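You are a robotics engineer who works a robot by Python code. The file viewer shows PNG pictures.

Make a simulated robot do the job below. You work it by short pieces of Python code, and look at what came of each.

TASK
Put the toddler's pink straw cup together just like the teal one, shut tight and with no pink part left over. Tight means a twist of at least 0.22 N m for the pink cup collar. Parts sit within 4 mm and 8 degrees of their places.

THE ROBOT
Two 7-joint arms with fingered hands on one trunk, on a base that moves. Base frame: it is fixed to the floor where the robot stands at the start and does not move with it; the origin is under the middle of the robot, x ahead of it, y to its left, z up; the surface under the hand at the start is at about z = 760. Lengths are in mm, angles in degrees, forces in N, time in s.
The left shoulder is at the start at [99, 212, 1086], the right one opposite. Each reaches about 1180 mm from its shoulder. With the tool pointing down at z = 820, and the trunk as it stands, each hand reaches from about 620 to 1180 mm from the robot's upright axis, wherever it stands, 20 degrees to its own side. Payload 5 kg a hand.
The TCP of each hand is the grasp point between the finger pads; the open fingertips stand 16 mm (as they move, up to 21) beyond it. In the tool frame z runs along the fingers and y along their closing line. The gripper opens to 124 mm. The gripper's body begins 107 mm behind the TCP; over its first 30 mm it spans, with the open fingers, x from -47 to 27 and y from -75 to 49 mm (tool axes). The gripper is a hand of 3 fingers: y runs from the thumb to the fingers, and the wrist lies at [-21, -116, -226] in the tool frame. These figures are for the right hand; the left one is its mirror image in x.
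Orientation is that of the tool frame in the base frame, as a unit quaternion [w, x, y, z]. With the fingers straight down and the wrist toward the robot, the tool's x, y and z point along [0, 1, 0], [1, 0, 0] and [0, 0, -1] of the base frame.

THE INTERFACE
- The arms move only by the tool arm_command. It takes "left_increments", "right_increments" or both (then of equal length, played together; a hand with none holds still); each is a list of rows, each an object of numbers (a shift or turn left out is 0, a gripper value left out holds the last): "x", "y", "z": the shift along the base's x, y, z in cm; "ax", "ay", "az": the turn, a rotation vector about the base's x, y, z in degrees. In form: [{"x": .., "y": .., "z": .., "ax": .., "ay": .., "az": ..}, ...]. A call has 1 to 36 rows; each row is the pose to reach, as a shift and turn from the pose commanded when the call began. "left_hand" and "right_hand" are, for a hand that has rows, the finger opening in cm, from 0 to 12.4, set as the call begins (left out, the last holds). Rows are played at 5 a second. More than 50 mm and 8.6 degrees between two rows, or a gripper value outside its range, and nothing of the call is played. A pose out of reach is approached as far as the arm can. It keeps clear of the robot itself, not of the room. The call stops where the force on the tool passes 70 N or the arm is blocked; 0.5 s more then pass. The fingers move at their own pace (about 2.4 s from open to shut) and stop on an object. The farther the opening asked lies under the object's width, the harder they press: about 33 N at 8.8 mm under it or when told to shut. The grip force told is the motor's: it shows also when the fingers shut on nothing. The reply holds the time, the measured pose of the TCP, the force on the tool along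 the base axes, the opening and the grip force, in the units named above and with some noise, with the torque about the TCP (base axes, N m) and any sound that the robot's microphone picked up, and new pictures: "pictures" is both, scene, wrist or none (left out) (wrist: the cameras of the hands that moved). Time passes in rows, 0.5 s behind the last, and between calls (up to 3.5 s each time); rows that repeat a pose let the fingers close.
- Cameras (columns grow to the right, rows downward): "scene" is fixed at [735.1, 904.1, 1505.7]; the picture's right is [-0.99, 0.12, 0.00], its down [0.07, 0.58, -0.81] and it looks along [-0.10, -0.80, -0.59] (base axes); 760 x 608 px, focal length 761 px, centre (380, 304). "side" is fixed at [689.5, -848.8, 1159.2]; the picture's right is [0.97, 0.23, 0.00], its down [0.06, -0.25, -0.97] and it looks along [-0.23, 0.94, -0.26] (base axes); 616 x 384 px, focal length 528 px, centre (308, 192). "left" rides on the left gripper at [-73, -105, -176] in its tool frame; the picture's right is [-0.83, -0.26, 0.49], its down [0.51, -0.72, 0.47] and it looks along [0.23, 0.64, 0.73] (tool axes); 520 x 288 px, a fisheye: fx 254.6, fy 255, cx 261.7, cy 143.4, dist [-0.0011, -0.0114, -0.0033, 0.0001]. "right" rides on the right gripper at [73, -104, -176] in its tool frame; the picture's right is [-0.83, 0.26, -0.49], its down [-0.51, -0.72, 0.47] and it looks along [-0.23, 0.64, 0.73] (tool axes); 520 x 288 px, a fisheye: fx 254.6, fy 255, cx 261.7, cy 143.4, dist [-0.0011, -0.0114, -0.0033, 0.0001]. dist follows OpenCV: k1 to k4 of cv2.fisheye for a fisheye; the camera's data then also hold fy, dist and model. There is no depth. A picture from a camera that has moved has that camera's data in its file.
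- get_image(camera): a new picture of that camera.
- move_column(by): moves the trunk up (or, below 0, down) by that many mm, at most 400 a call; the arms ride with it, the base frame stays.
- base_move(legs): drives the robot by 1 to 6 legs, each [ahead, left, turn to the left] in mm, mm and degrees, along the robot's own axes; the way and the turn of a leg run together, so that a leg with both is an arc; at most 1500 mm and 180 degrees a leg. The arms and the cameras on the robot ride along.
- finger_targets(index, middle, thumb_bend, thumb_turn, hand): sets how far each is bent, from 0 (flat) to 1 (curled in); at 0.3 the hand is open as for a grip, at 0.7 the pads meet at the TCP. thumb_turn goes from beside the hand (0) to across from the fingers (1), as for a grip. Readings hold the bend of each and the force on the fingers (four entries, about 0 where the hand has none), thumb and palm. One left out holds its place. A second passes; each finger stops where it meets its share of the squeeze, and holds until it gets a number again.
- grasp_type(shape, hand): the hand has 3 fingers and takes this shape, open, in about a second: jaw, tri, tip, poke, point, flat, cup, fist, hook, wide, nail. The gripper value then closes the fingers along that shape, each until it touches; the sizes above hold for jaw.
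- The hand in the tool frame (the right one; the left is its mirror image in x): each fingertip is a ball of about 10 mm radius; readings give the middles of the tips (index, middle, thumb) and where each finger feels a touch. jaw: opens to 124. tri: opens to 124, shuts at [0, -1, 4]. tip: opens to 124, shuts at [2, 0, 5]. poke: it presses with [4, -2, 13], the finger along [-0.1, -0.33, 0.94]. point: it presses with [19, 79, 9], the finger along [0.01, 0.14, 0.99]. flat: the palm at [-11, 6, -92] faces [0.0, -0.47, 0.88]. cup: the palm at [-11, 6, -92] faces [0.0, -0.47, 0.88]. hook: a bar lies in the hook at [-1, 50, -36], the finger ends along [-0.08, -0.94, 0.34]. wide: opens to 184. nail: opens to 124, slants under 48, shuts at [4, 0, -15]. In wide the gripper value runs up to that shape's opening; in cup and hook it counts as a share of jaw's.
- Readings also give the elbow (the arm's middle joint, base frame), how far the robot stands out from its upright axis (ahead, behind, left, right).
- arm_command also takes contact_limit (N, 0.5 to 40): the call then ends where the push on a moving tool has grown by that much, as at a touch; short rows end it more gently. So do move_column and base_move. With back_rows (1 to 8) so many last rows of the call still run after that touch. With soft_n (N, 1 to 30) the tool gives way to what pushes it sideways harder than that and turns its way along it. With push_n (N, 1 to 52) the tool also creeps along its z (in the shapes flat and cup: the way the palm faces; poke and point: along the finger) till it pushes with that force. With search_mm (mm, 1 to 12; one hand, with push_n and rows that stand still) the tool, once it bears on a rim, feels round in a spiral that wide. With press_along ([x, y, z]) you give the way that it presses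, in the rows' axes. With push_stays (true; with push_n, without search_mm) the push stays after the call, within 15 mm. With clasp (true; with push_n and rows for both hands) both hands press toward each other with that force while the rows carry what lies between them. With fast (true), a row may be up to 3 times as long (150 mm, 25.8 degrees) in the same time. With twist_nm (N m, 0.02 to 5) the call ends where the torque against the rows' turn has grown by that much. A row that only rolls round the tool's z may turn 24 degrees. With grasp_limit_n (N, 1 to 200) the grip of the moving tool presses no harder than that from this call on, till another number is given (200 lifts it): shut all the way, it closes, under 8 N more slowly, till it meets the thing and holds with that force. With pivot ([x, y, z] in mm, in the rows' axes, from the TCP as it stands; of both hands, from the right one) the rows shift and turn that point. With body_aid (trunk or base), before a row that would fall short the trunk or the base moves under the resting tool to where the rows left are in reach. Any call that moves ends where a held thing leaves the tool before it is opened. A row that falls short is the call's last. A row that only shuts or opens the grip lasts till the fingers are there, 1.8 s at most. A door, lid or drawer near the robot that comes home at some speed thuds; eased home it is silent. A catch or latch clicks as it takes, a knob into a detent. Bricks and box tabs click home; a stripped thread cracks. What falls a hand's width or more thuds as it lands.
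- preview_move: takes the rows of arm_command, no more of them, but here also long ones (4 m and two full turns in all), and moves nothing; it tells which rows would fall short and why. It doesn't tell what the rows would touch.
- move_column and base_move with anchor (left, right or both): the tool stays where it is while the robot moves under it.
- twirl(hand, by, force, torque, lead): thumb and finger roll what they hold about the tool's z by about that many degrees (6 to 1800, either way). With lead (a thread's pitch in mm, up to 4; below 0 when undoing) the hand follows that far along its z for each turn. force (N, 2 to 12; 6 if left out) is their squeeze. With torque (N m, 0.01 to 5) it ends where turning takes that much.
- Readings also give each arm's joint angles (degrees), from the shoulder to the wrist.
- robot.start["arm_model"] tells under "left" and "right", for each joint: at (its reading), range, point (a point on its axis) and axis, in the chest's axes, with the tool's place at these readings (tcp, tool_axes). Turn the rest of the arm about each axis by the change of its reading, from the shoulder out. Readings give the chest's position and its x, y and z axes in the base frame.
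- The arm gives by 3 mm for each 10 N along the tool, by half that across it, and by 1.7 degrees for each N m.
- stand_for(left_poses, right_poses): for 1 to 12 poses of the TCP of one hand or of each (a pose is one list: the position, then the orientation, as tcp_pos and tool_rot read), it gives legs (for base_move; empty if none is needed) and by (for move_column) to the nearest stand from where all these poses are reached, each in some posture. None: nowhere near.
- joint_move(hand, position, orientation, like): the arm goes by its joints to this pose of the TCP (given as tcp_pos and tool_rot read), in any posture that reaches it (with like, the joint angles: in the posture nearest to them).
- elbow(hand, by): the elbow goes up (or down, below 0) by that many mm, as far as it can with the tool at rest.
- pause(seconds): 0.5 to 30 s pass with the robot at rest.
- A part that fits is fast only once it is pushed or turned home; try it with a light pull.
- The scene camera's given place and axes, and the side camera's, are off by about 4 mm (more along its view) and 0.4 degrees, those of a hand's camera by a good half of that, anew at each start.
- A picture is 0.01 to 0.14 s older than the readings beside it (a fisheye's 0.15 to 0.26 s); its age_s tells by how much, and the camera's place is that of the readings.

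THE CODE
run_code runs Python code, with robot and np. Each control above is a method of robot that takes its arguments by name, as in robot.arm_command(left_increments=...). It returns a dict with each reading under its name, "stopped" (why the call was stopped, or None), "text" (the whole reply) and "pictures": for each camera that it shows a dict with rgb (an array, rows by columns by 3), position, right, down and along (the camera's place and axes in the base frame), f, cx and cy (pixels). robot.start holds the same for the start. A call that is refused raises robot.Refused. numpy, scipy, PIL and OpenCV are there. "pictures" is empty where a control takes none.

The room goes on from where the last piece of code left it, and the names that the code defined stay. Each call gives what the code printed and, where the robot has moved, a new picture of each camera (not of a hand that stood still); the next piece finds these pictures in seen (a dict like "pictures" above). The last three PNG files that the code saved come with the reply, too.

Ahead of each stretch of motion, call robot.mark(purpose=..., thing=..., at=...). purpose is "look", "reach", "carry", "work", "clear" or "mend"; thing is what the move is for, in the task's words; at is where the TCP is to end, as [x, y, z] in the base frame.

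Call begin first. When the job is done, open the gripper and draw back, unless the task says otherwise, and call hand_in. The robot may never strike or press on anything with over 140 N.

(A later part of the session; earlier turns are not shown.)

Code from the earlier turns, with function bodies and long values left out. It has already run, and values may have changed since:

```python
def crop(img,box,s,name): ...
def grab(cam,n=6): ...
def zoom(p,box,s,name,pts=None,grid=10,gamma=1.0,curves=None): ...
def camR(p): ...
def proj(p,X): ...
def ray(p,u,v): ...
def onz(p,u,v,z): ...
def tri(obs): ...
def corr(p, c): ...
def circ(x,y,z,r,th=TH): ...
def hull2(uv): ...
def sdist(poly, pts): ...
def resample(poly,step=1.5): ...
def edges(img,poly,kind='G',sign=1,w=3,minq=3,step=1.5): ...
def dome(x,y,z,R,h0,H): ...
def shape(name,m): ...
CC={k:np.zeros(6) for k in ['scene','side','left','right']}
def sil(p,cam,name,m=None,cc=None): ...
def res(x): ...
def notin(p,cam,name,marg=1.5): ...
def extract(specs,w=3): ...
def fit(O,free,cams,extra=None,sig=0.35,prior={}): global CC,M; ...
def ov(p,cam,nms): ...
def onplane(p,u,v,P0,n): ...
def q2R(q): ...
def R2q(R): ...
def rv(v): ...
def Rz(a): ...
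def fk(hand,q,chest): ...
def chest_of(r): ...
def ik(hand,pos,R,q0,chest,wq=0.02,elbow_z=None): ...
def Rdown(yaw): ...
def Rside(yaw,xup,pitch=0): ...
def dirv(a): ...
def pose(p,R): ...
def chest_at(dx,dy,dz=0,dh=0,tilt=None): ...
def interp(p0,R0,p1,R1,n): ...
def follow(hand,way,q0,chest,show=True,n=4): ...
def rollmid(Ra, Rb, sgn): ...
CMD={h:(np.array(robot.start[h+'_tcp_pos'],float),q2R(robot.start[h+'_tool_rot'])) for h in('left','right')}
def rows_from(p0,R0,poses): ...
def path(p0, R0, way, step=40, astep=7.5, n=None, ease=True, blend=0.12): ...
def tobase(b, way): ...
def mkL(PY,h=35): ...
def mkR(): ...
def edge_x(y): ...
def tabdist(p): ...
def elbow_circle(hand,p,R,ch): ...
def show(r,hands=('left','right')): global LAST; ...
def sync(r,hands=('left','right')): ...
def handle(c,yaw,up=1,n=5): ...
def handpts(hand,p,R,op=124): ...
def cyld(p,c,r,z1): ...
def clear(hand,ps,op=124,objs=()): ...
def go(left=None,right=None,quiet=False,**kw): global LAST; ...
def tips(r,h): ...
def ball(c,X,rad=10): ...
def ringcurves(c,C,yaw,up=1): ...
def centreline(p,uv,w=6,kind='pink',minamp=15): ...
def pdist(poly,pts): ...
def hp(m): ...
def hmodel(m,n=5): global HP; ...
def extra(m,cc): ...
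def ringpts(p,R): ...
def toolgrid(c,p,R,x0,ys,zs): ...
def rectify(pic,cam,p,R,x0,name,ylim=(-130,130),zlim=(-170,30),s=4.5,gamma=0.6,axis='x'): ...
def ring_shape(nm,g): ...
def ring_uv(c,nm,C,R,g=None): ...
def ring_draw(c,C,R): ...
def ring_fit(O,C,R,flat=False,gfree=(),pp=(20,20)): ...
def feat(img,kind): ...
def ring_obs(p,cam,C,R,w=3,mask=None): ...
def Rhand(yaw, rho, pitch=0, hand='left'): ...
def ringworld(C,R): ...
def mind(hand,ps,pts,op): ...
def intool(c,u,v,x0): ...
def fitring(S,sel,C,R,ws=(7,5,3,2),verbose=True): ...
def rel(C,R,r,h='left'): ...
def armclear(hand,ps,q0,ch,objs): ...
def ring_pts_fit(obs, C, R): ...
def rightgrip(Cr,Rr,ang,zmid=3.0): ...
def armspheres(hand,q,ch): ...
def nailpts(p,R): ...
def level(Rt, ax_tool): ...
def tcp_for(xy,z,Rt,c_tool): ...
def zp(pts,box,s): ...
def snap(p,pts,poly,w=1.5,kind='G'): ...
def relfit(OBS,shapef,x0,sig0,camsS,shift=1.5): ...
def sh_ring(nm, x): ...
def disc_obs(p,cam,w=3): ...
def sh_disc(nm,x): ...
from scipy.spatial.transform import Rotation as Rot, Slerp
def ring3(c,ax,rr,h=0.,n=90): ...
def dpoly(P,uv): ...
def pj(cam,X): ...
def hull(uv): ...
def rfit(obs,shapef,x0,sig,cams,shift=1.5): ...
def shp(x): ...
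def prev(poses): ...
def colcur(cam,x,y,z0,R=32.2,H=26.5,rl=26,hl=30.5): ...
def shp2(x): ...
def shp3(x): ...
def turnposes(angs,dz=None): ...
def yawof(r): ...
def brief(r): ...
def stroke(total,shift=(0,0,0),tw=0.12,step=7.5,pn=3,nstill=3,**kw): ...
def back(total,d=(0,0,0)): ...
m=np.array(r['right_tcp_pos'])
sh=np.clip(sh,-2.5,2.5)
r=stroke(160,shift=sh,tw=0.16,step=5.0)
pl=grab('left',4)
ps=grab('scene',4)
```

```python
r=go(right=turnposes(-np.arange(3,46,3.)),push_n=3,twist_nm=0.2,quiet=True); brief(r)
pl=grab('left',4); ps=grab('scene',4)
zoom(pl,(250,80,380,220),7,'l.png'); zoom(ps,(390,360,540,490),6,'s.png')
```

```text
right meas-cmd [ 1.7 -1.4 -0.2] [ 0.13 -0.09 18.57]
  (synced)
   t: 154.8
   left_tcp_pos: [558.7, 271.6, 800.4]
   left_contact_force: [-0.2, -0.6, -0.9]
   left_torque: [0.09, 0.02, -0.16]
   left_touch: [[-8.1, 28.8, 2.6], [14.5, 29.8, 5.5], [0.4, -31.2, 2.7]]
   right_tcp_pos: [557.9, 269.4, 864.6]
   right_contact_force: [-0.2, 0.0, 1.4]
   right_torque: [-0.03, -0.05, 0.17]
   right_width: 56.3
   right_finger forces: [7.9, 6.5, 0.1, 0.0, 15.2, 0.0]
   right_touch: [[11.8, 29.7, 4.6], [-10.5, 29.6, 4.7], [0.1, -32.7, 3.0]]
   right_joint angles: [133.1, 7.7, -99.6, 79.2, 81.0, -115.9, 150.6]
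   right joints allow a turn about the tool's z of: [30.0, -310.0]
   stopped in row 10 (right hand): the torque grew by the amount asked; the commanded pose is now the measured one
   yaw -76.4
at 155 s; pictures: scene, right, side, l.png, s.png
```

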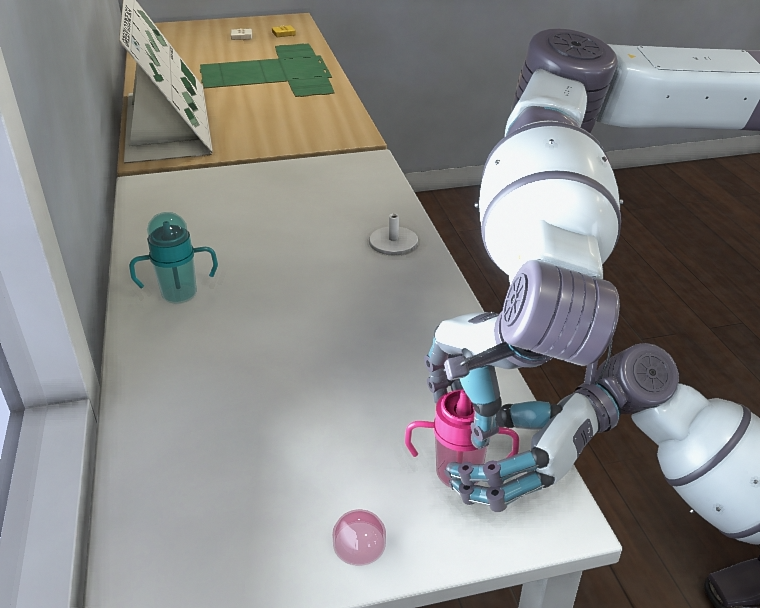

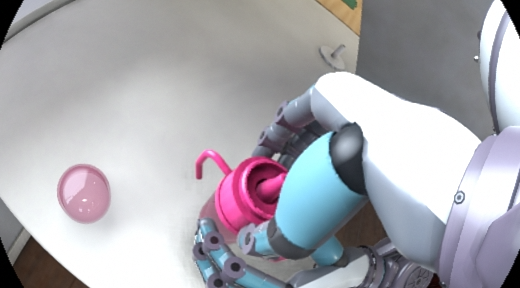

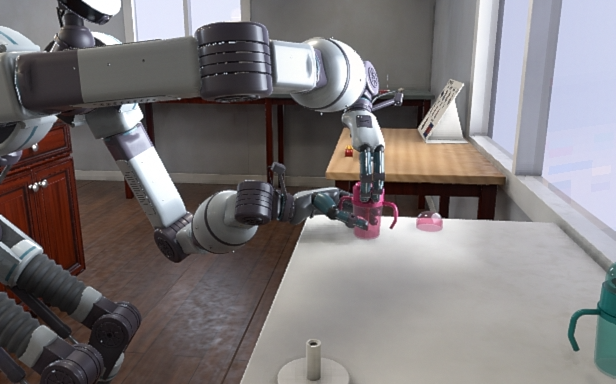

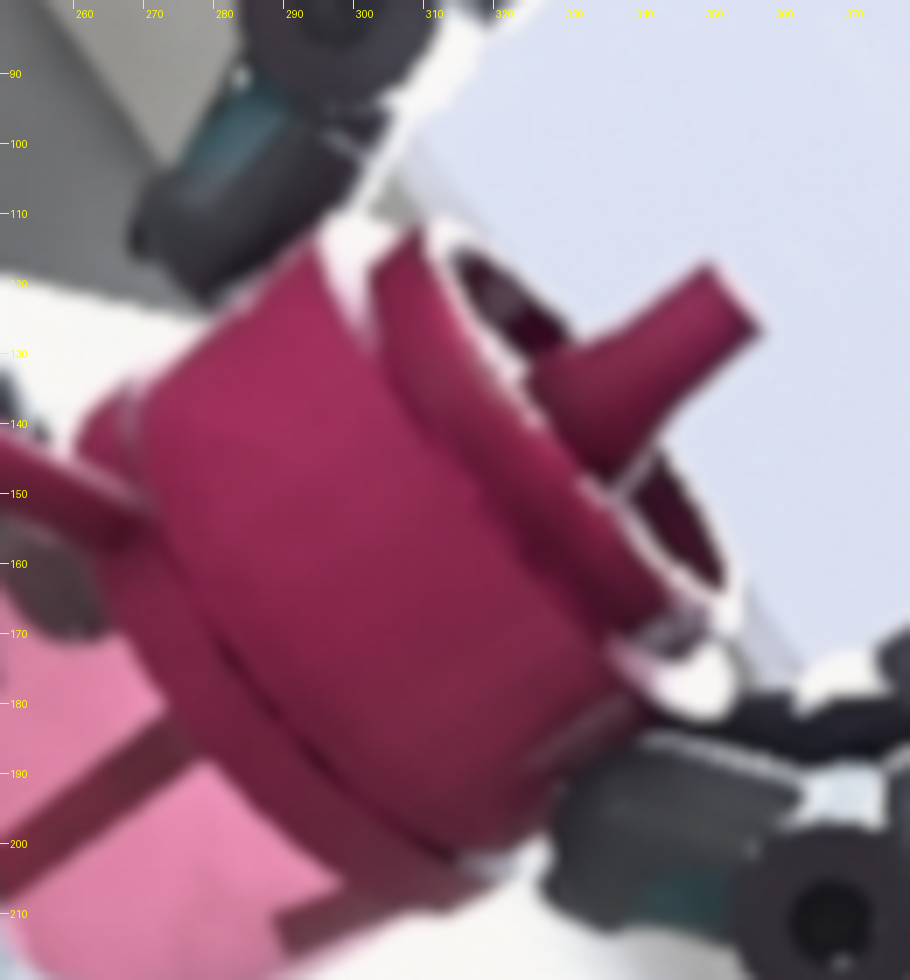

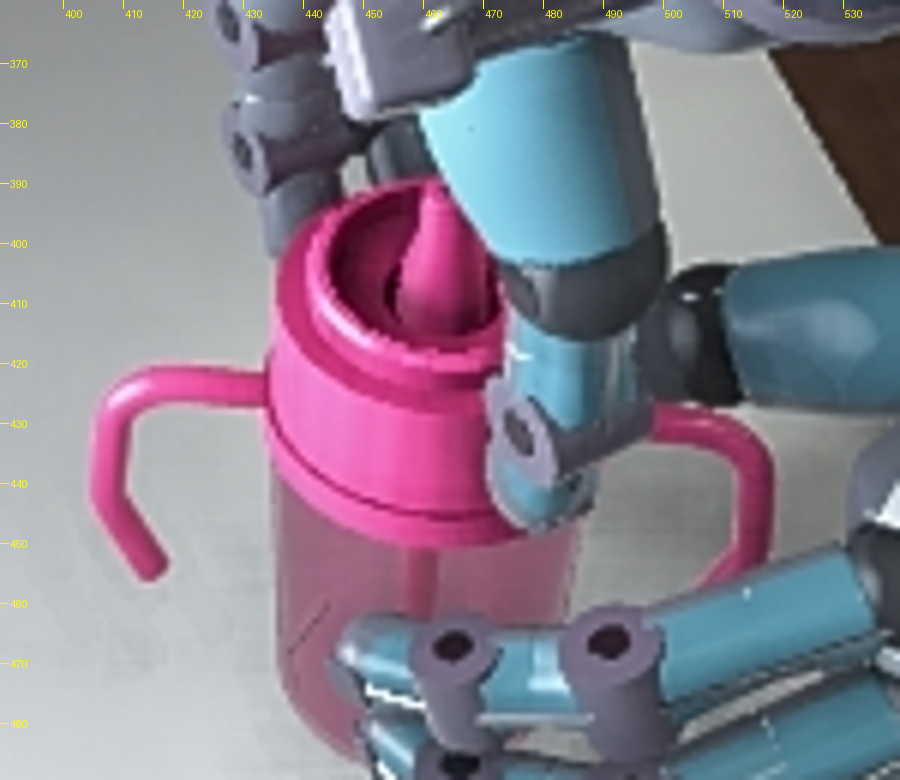

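```python
r=go(right=turnposes(-np.array([1.5,3,4.5,6,7.5,9,10,10,10])),twist_nm=0.2,quiet=True); brief(r)
pl=grab('left',4); ps=grab('scene',4)
zoom(pl,(250,80,380,220),7,'l.png'); zoom(ps,(390,360,540,490),6,'s.png')
```

```text
right meas-cmd [-1.6 -0.3 -0.2] [-0.12  0.21  4.36]
  (synced)
   t: 157.0
   left_tcp_pos: [557.4, 270.6, 798.1]
   left_contact_force: [1.1, 0.2, -0.1]
   left_torque: [0.08, 0.01, -0.32]
   left_touch: [[-8.2, 29.4, 2.4], [14.8, 29.3, 5.1], [-0.4, -31.0, 3.1]]
   right_tcp_pos: [556.2, 269.1, 864.4]
   right_contact_force: [0.2, 0.9, 0.1]
   right_torque: [-0.01, 0.0, 0.33]
   right_width: 55.5
   right_finger forces: [8.3, 5.6, 0.1, 0.1, 15.7, 0.1]
   right_touch: [[11.4, 29.6, 5.1], [-11.0, 29.5, 4.9], [0.6, -32.9, 3.9]]
   right_joint angles: [138.2, 5.6, -106.8, 76.8, 90.5, -112.2, 155.3]
   right joints allow a turn about the tool's z of: [20.0, -310.0]
   stopped in row 5 (right hand): the torque grew by the amount asked; the commanded pose is now the measured one
   yaw -82.1
at 157 s; pictures: scene, right, side, l.png, s.png
```

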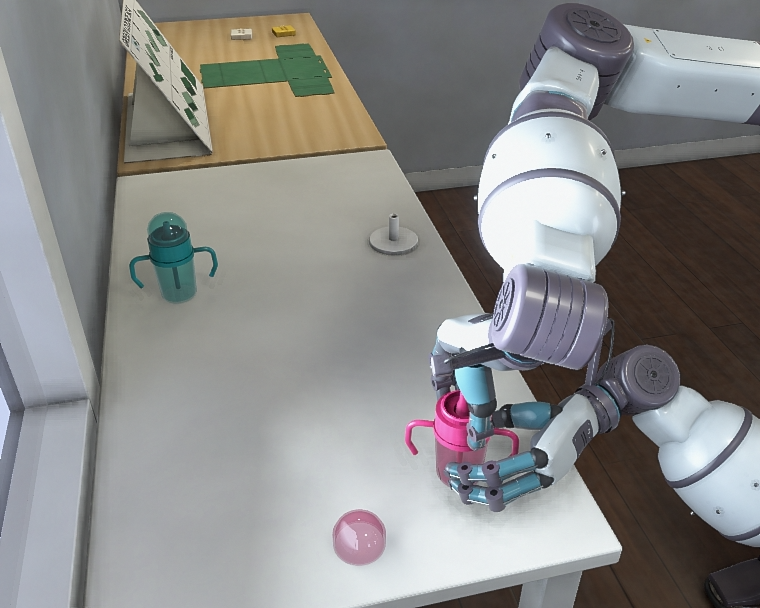

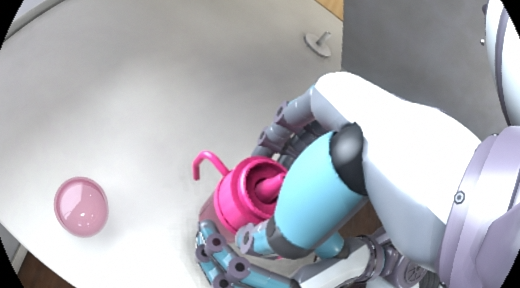

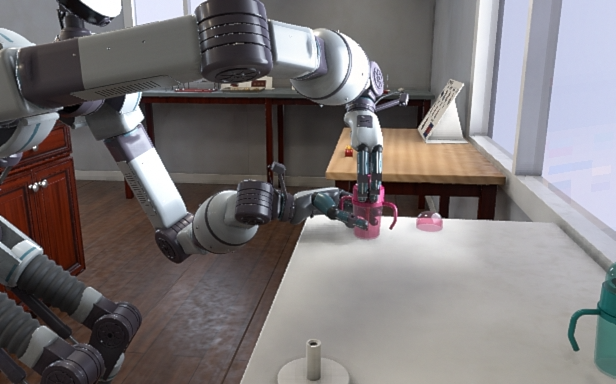

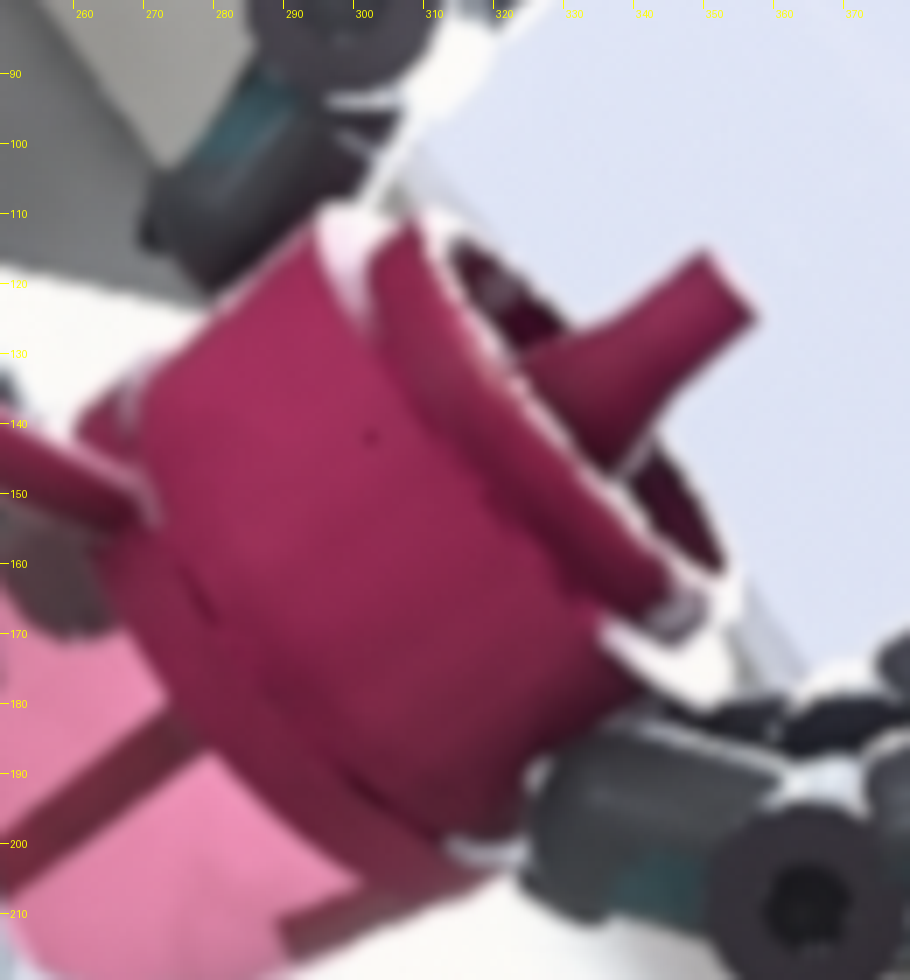

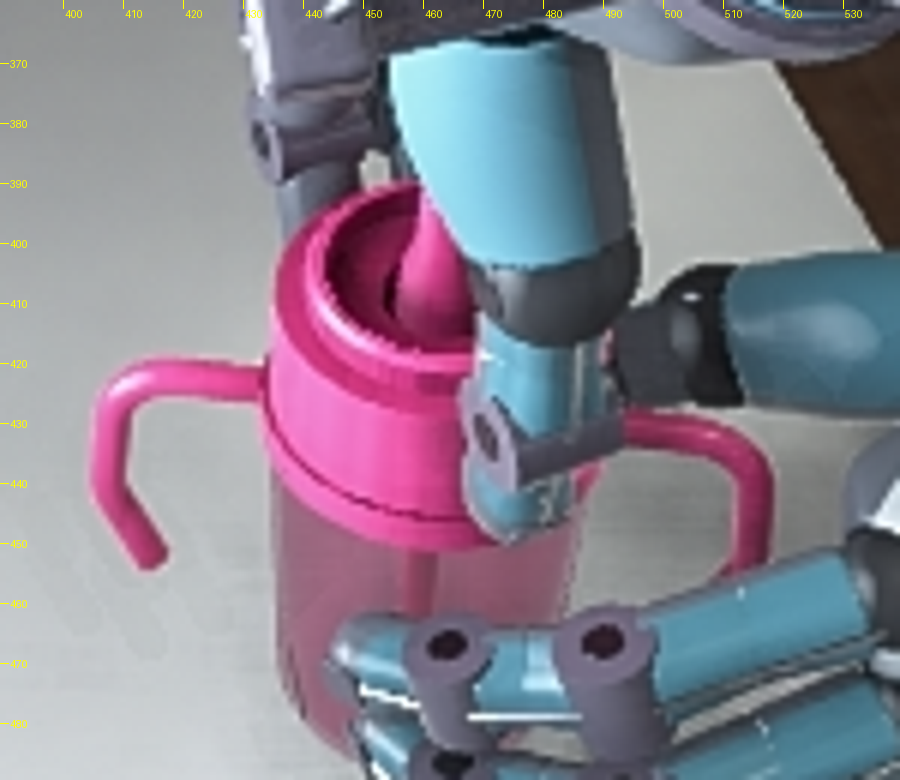

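```python
p0,R0=CMD['right']; y0=yawof(r)
DOM=np.array([692.3,358.6,760.])
up=[(p0+np.array([0,0,dz]),Rot.from_rotvec([0,0,np.radians(a_)]).as_matrix()@R0) for dz,a_ in ((0,0),(3,0),(12,3),(28,9),(46,16),(62,23))]
tgt=DOM+np.array([0,0,78.])
rest=path(up[-1][0],up[-1][1],[(p0+np.array([35,22,74]),Rdown(-45)),(DOM+np.array([-25,-16,135]),Rdown(-8)),(tgt,Rdown(10))],step=36,astep=7.5)
poses=up+rest+[rest[-1]]*2
print(len(poses)); print(np.round([p for p,_ in poses],0))
robot.mark(purpose='reach',thing='pink dome cap',at=[float(v) for v in DOM+[0,0,20]])
r=go(right=poses,right_hand=7.8,quiet=True); brief(r)
pl=grab('left',6); ps=grab('scene',6); pr=grab('right',6); pd=grab('side',6)
cr=corr(pr,CC['right']); cs=corr(ps,CC['scene']); cd=corr(pd,CC['side']); cl=corr(pl,CC['left'])
def domepts(C,ax=(0,0,1),R=30.15,h0=11.2):
    return np.vstack([ring3(C,ax,R,0,48)]+[ring3(C,ax,R*np.cos(t),h0+R*np.sin(t),48) for t in np.radians(np.arange(0,90,7))])
def domcur(cam,C): return [hull(pj(cam,domepts(C))),pj(cam,ring3(C,[0,0,1],30.15))]
zoom(pr,(190,160,290,260),9,'r.png',curves=domcur(cr,DOM)); zoom(ps,(320,495,400,575),10,'s.png',curves=domcur(cs,DOM)); zoom(pl,(250,80,380,220),7,'l.png')
```

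```text
20
[[556. 269. 864.]
 [556. 269. 867.]
 [556. 269. 876.]
 [556. 269. 892.]
 [556. 269. 910.]
 [556. 269. 926.]
 [564. 274. 929.]
 [580. 284. 934.]
 [596. 294. 934.]
 [609. 303. 928.]
 [623. 313. 920.]
 [636. 322. 913.]
 [650. 331. 905.]
 [663. 339. 896.]
 [673. 347. 880.]
 [683. 352. 860.]
 [689. 357. 845.]
 [692. 359. 838.]
 [692. 359. 838.]
 [692. 359. 838.]]
right meas-cmd [1.  0.9 1.9] [-0.26  0.22 -0.59]
   t: 162.2
   left_tcp_pos: [557.3, 270.9, 798.4]
   left_contact_force: [0.7, 1.0, -0.1]
   left_mean force: [-0.12, -0.28, -0.25]
   left_torque: [-0.01, 0.01, 0.02]
   left_touch: [[-7.9, 28.8, 3.9], [13.8, 28.9, 6.1], [0.3, -30.7, 3.8]]
   right_tcp_pos: [693.3, 359.5, 839.9]
   right_contact_force: [-0.4, 0.0, 0.5]
   right_mean force: [-0.19, -0.09, -0.22]
   right_torque: [0.02, -0.01, 0.02]
   right_width: 78.8
   right_finger forces: [0.0, 0.0, 0.1, 0.0, 0.0, 0.1]
   right_joint angles: [134.4, 10.1, -106.7, 72.2, 67.8, -61.3, 69.5]
   right joints allow a turn about the tool's z of: [80.0, -100.0]
   yaw 9.4
at 162 s; pictures: scene, right, side, r.png, s.png, l.png
```

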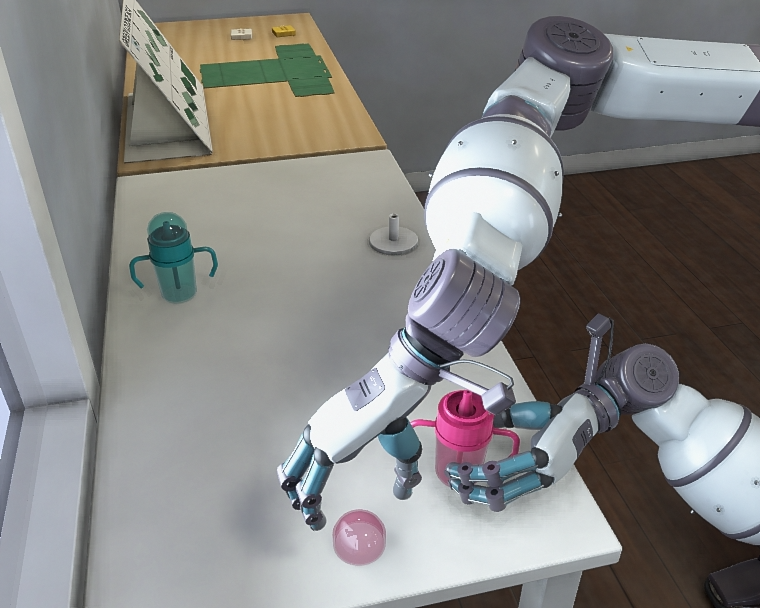

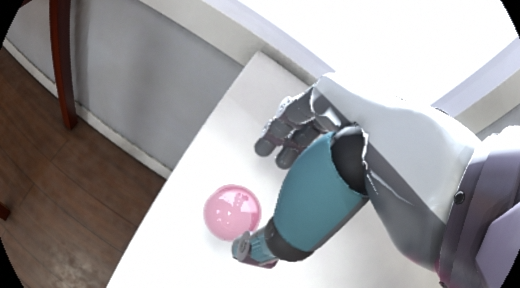

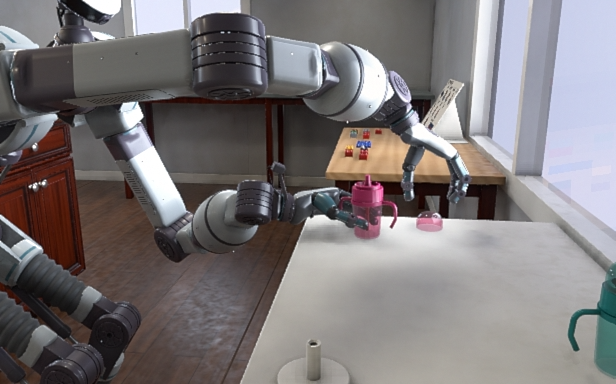

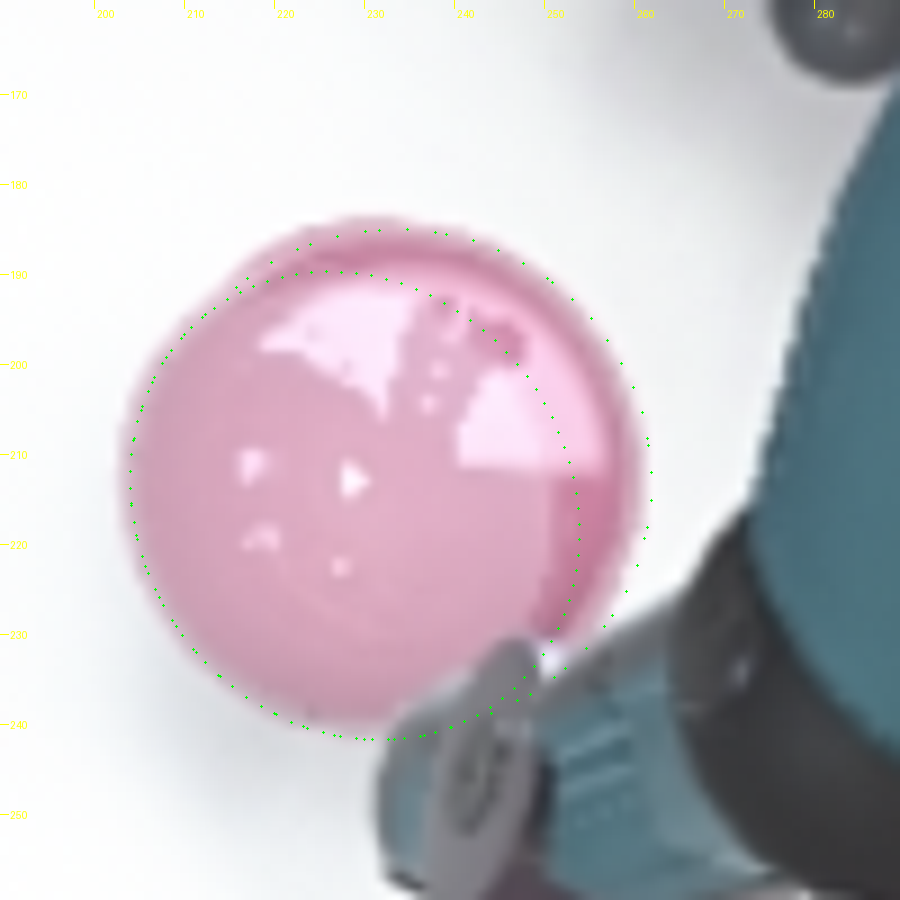

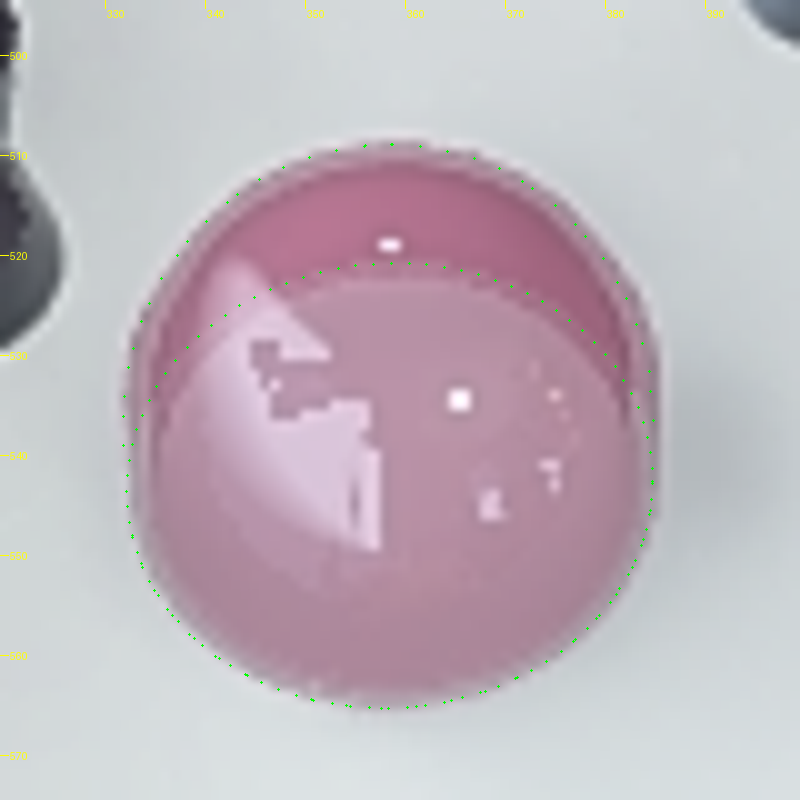

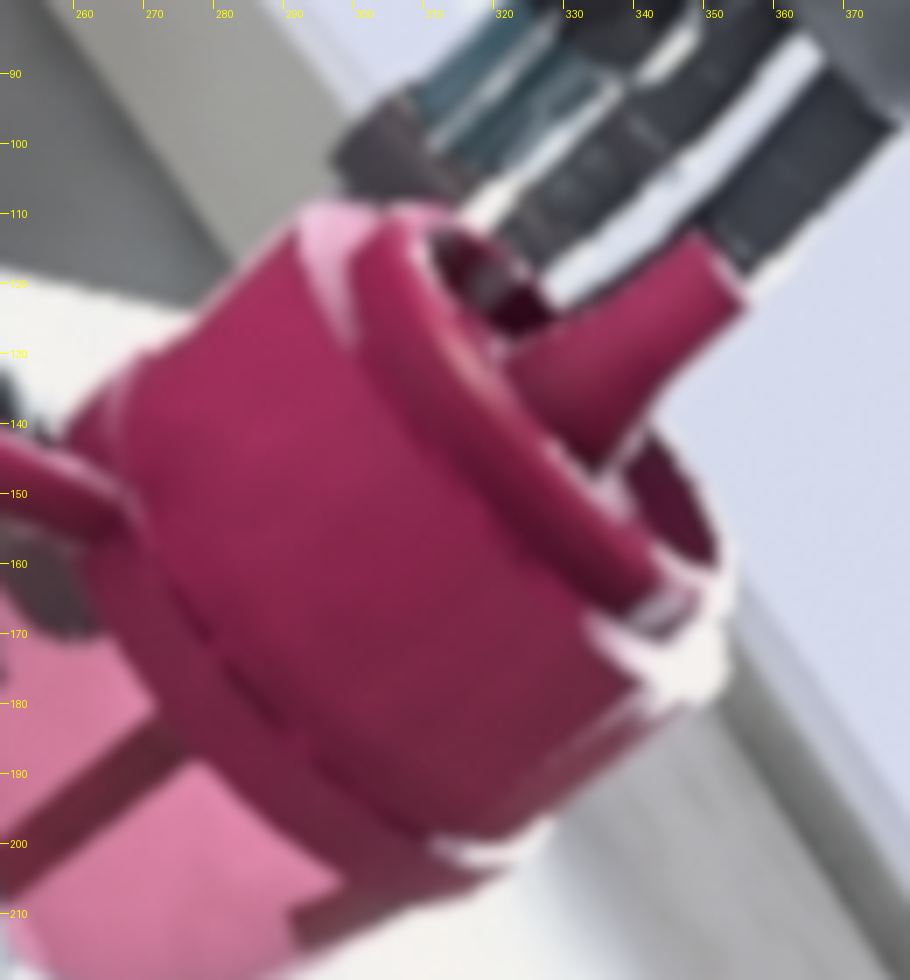

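```python
p0,R0=CMD['right']; Rg=Rdown(10)
want=np.array([692.4,359.2,780.])+Rg@np.array([0,0.8,0])*np.array([1,1,0])
cmdp=want+np.array([-0.5,-0.5,0.5])
poses=[(p0+(cmdp-p0)*s,Rg) for s in (0.22,0.52,0.78,0.94,1,1)]
r=go(right=poses,right_hand=7.2,quiet=True)
m=np.array(r['right_tcp_pos']); e=want-m; print('meas',m,'err',e, r['right_contact_force'],r['stopped'])
if np.abs(e).max()<3.5 and not r['stopped']:
    pc=CMD['right'][0]+e*0.5
    r=go(right=[(pc,Rg)]*6,right_hand=0,grasp_limit_n=12)
    pr=grab('right',6); ps=grab('scene',6); pd=grab('side',6)
    zoom(pr,(190,120,320,250),7,'r.png'); zoom(ps,(295,480,425,590),7,'s.png'); zoom(pd,(390,180,470,250),11,'d.png')
```

```text
right meas-cmd [ 0.6  0.4 -0.3] [-0.1   0.24 -0.67]
meas [693.3 359.2 780.2] err [-0.11  0.14 -0.2 ] [0.8, -0.8, 0.7] None
right meas-cmd [1.8 1.2 0.3] [-0.1   0.24 -0.67]
stopped: None t 165.4
   right_tcp_pos: [694.4, 360.1, 780.7]
   right_tool_rot: [-0.001, 0.647, 0.762, -0.002]
   right_contact_force: [0.2, 0.6, -0.2]
   right_mean force: [-0.04, -0.35, 0.22]
   right_torque: [0.01, -0.01, -0.02]
   right_width: 52.5
   right_grasp_force: 12.4
   right_shape: tri
   right_bend: [0.54, 0.54, 0.52, 1.0]
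   right_finger forces: [5.0, 6.7, 0.0, 0.0, 11.6, 0.0]
   right_fingertips: [[11.1, 34.8, 4.3], [-13.2, 34.5, 4.6], [0.0, -38.4, 2.0]]
   right_touch: [[8.4, 28.4, 5.8], [-8.6, 28.2, 4.7], [0.1, -29.8, 2.4]]
   right_joint angles: [132.0, 9.2, -110.1, 71.3, 65.6, -57.6, 72.3]
   right_elbow: [377.4, -53.7, 1123.8]
   right joints allow a turn about the tool's z of: [80.0, -100.0]
   robot x, y, heading: [-223.7, 127.4, 6.7]
   chest position: [-139.9, 138.5, 1096.9]
at 165 s; pictures: scene, right, side, r.png, s.png, d.png
```

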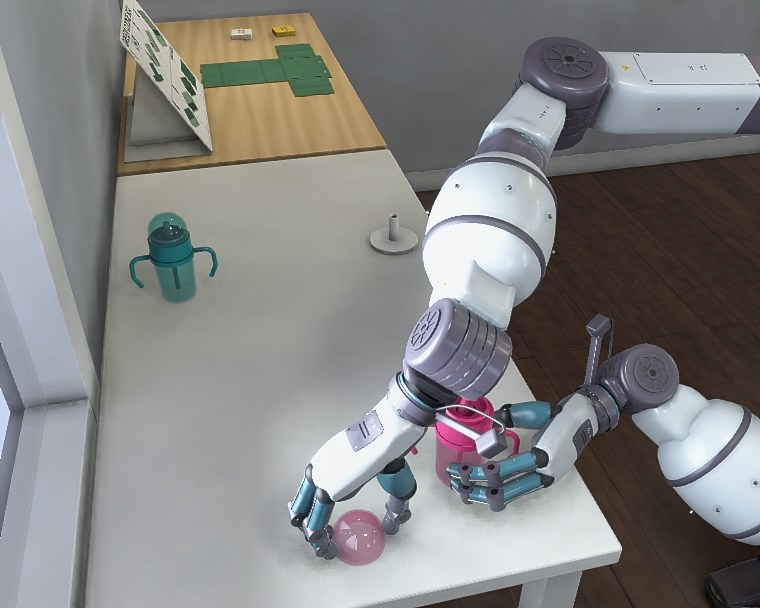

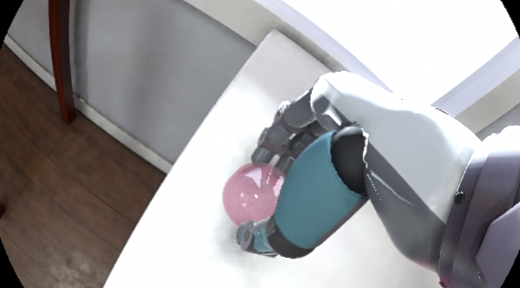

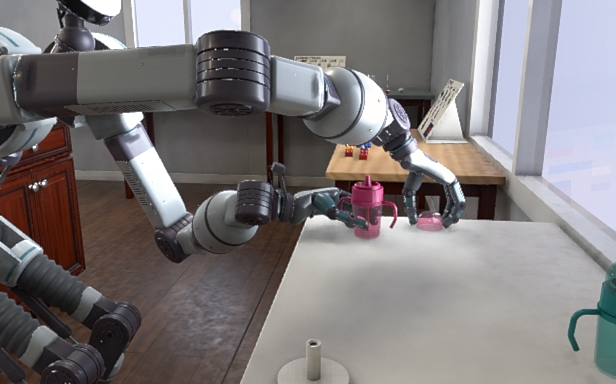

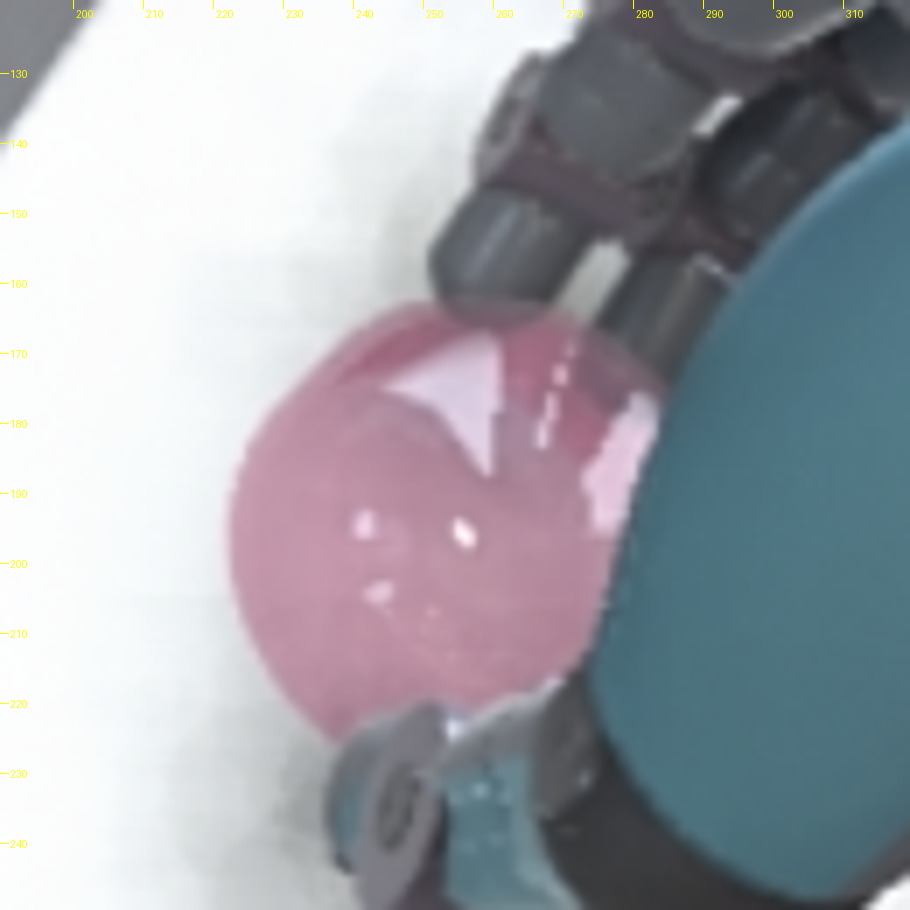

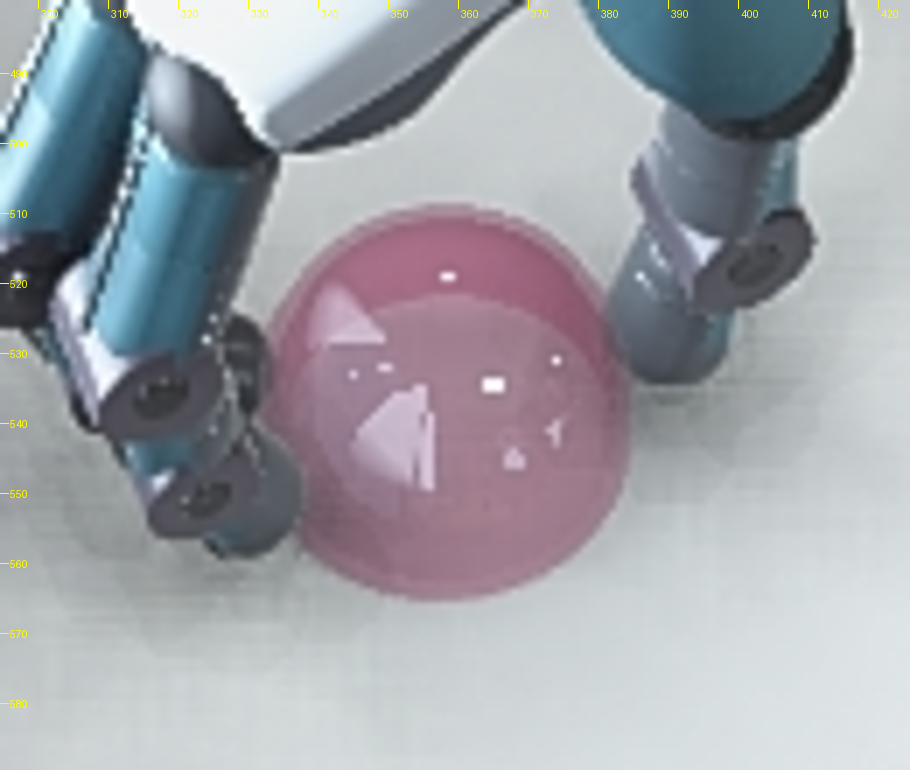

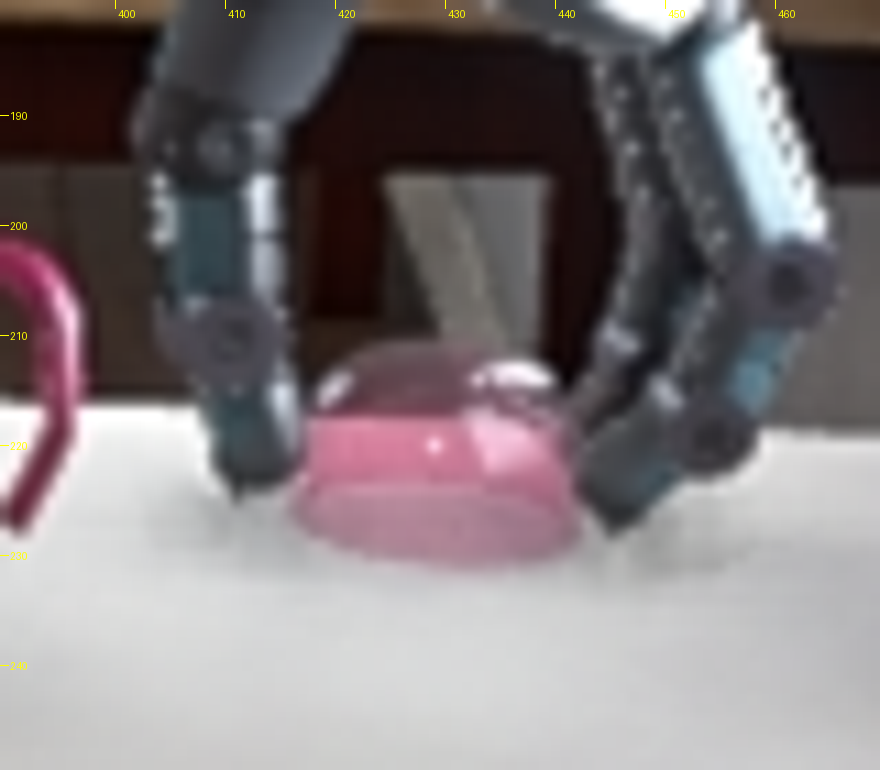

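```python
pr_dom0=pr
p0,R0=CMD['right']; c_dom=np.array([-0.3,-1.0,20.7])
tg=np.array([556.3,270.5,882.])-R0@c_dom
first=[(p0+np.array([0,0,6]),R0),(p0+np.array([0,0,22]),R0)]
rest=path(first[-1][0],R0,[(p0+np.array([-8,-5,95]),R0),(p0+np.array([-50,-33,152]),R0),(tg+np.array([22,14,42]),R0),(tg+np.array([0,0,34]),R0)],step=32)
last=[(tg+np.array([0,0,dz]),R0) for dz in (24,12,4,0,0,0)]
poses=first+rest+last
print(len(poses)); print(np.round([p for p,_ in poses],0))
robot.mark(purpose='carry',thing='pink dome cap',at=[float(tg[0]),float(tg[1]),890.])
r=go(right=poses)
pl=grab('left',6); ps=grab('scene',6); pr=grab('right',6); pd=grab('side',6)
zoom(pl,(270,70,400,210),7,'l.png'); zoom(ps,(410,350,530,460),8,'s.png'); zoom(pr,(190,140,300,260),8,'r.png')
```

```text
18
[[693. 359. 786.]
 [693. 359. 802.]
 [691. 358. 817.]
 [688. 356. 846.]
 [682. 352. 874.]
 [668. 343. 898.]
 [652. 332. 919.]
 [631. 318. 934.]
 [607. 303. 939.]
 [583. 287. 942.]
 [566. 276. 939.]
 [557. 271. 937.]
 [557. 271. 927.]
 [557. 271. 915.]
 [557. 271. 907.]
 [557. 271. 903.]
 [557. 271. 903.]
 [557. 271. 903.]]
right meas-cmd [1.1 1.  0.3] [-0.1   0.24 -0.67]
stopped: None t 169.1
   right_tcp_pos: [558.3, 272.0, 903.0]
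   right_tool_rot: [-0.001, 0.647, 0.762, -0.002]
   right_contact_force: [-0.2, 1.0, -0.2]
   right_mean force: [-0.24, -0.02, -0.46]
   right_torque: [0.01, 0.01, -0.03]
   right_width: 52.3
   right_grasp_force: 11.8
   right_shape: tri
   right_bend: [0.54, 0.54, 0.52, 1.0]
   right_finger forces: [5.1, 6.8, 0.0, 0.0, 11.6, 0.0]
   right_fingertips: [[11.1, 34.8, 4.3], [-13.2, 34.5, 4.6], [0.0, -38.4, 2.0]]
   right_touch: [[9.0, 28.0, 4.7], [-9.6, 27.6, 5.3], [-0.4, -29.6, 2.2]]
   right_joint angles: [144.2, 25.2, -106.9, 103.5, 66.6, -69.5, 82.6]
   right_elbow: [345.8, -190.0, 1211.6]
   right joints allow a turn about the tool's z of: [120.0, -220.0]
   robot x, y, heading: [-223.7, 127.4, 6.7]
   chest position: [-139.4, 138.7, 1095.7]
at 169 s; pictures: scene, right, side, l.png, s.png, r.png
```

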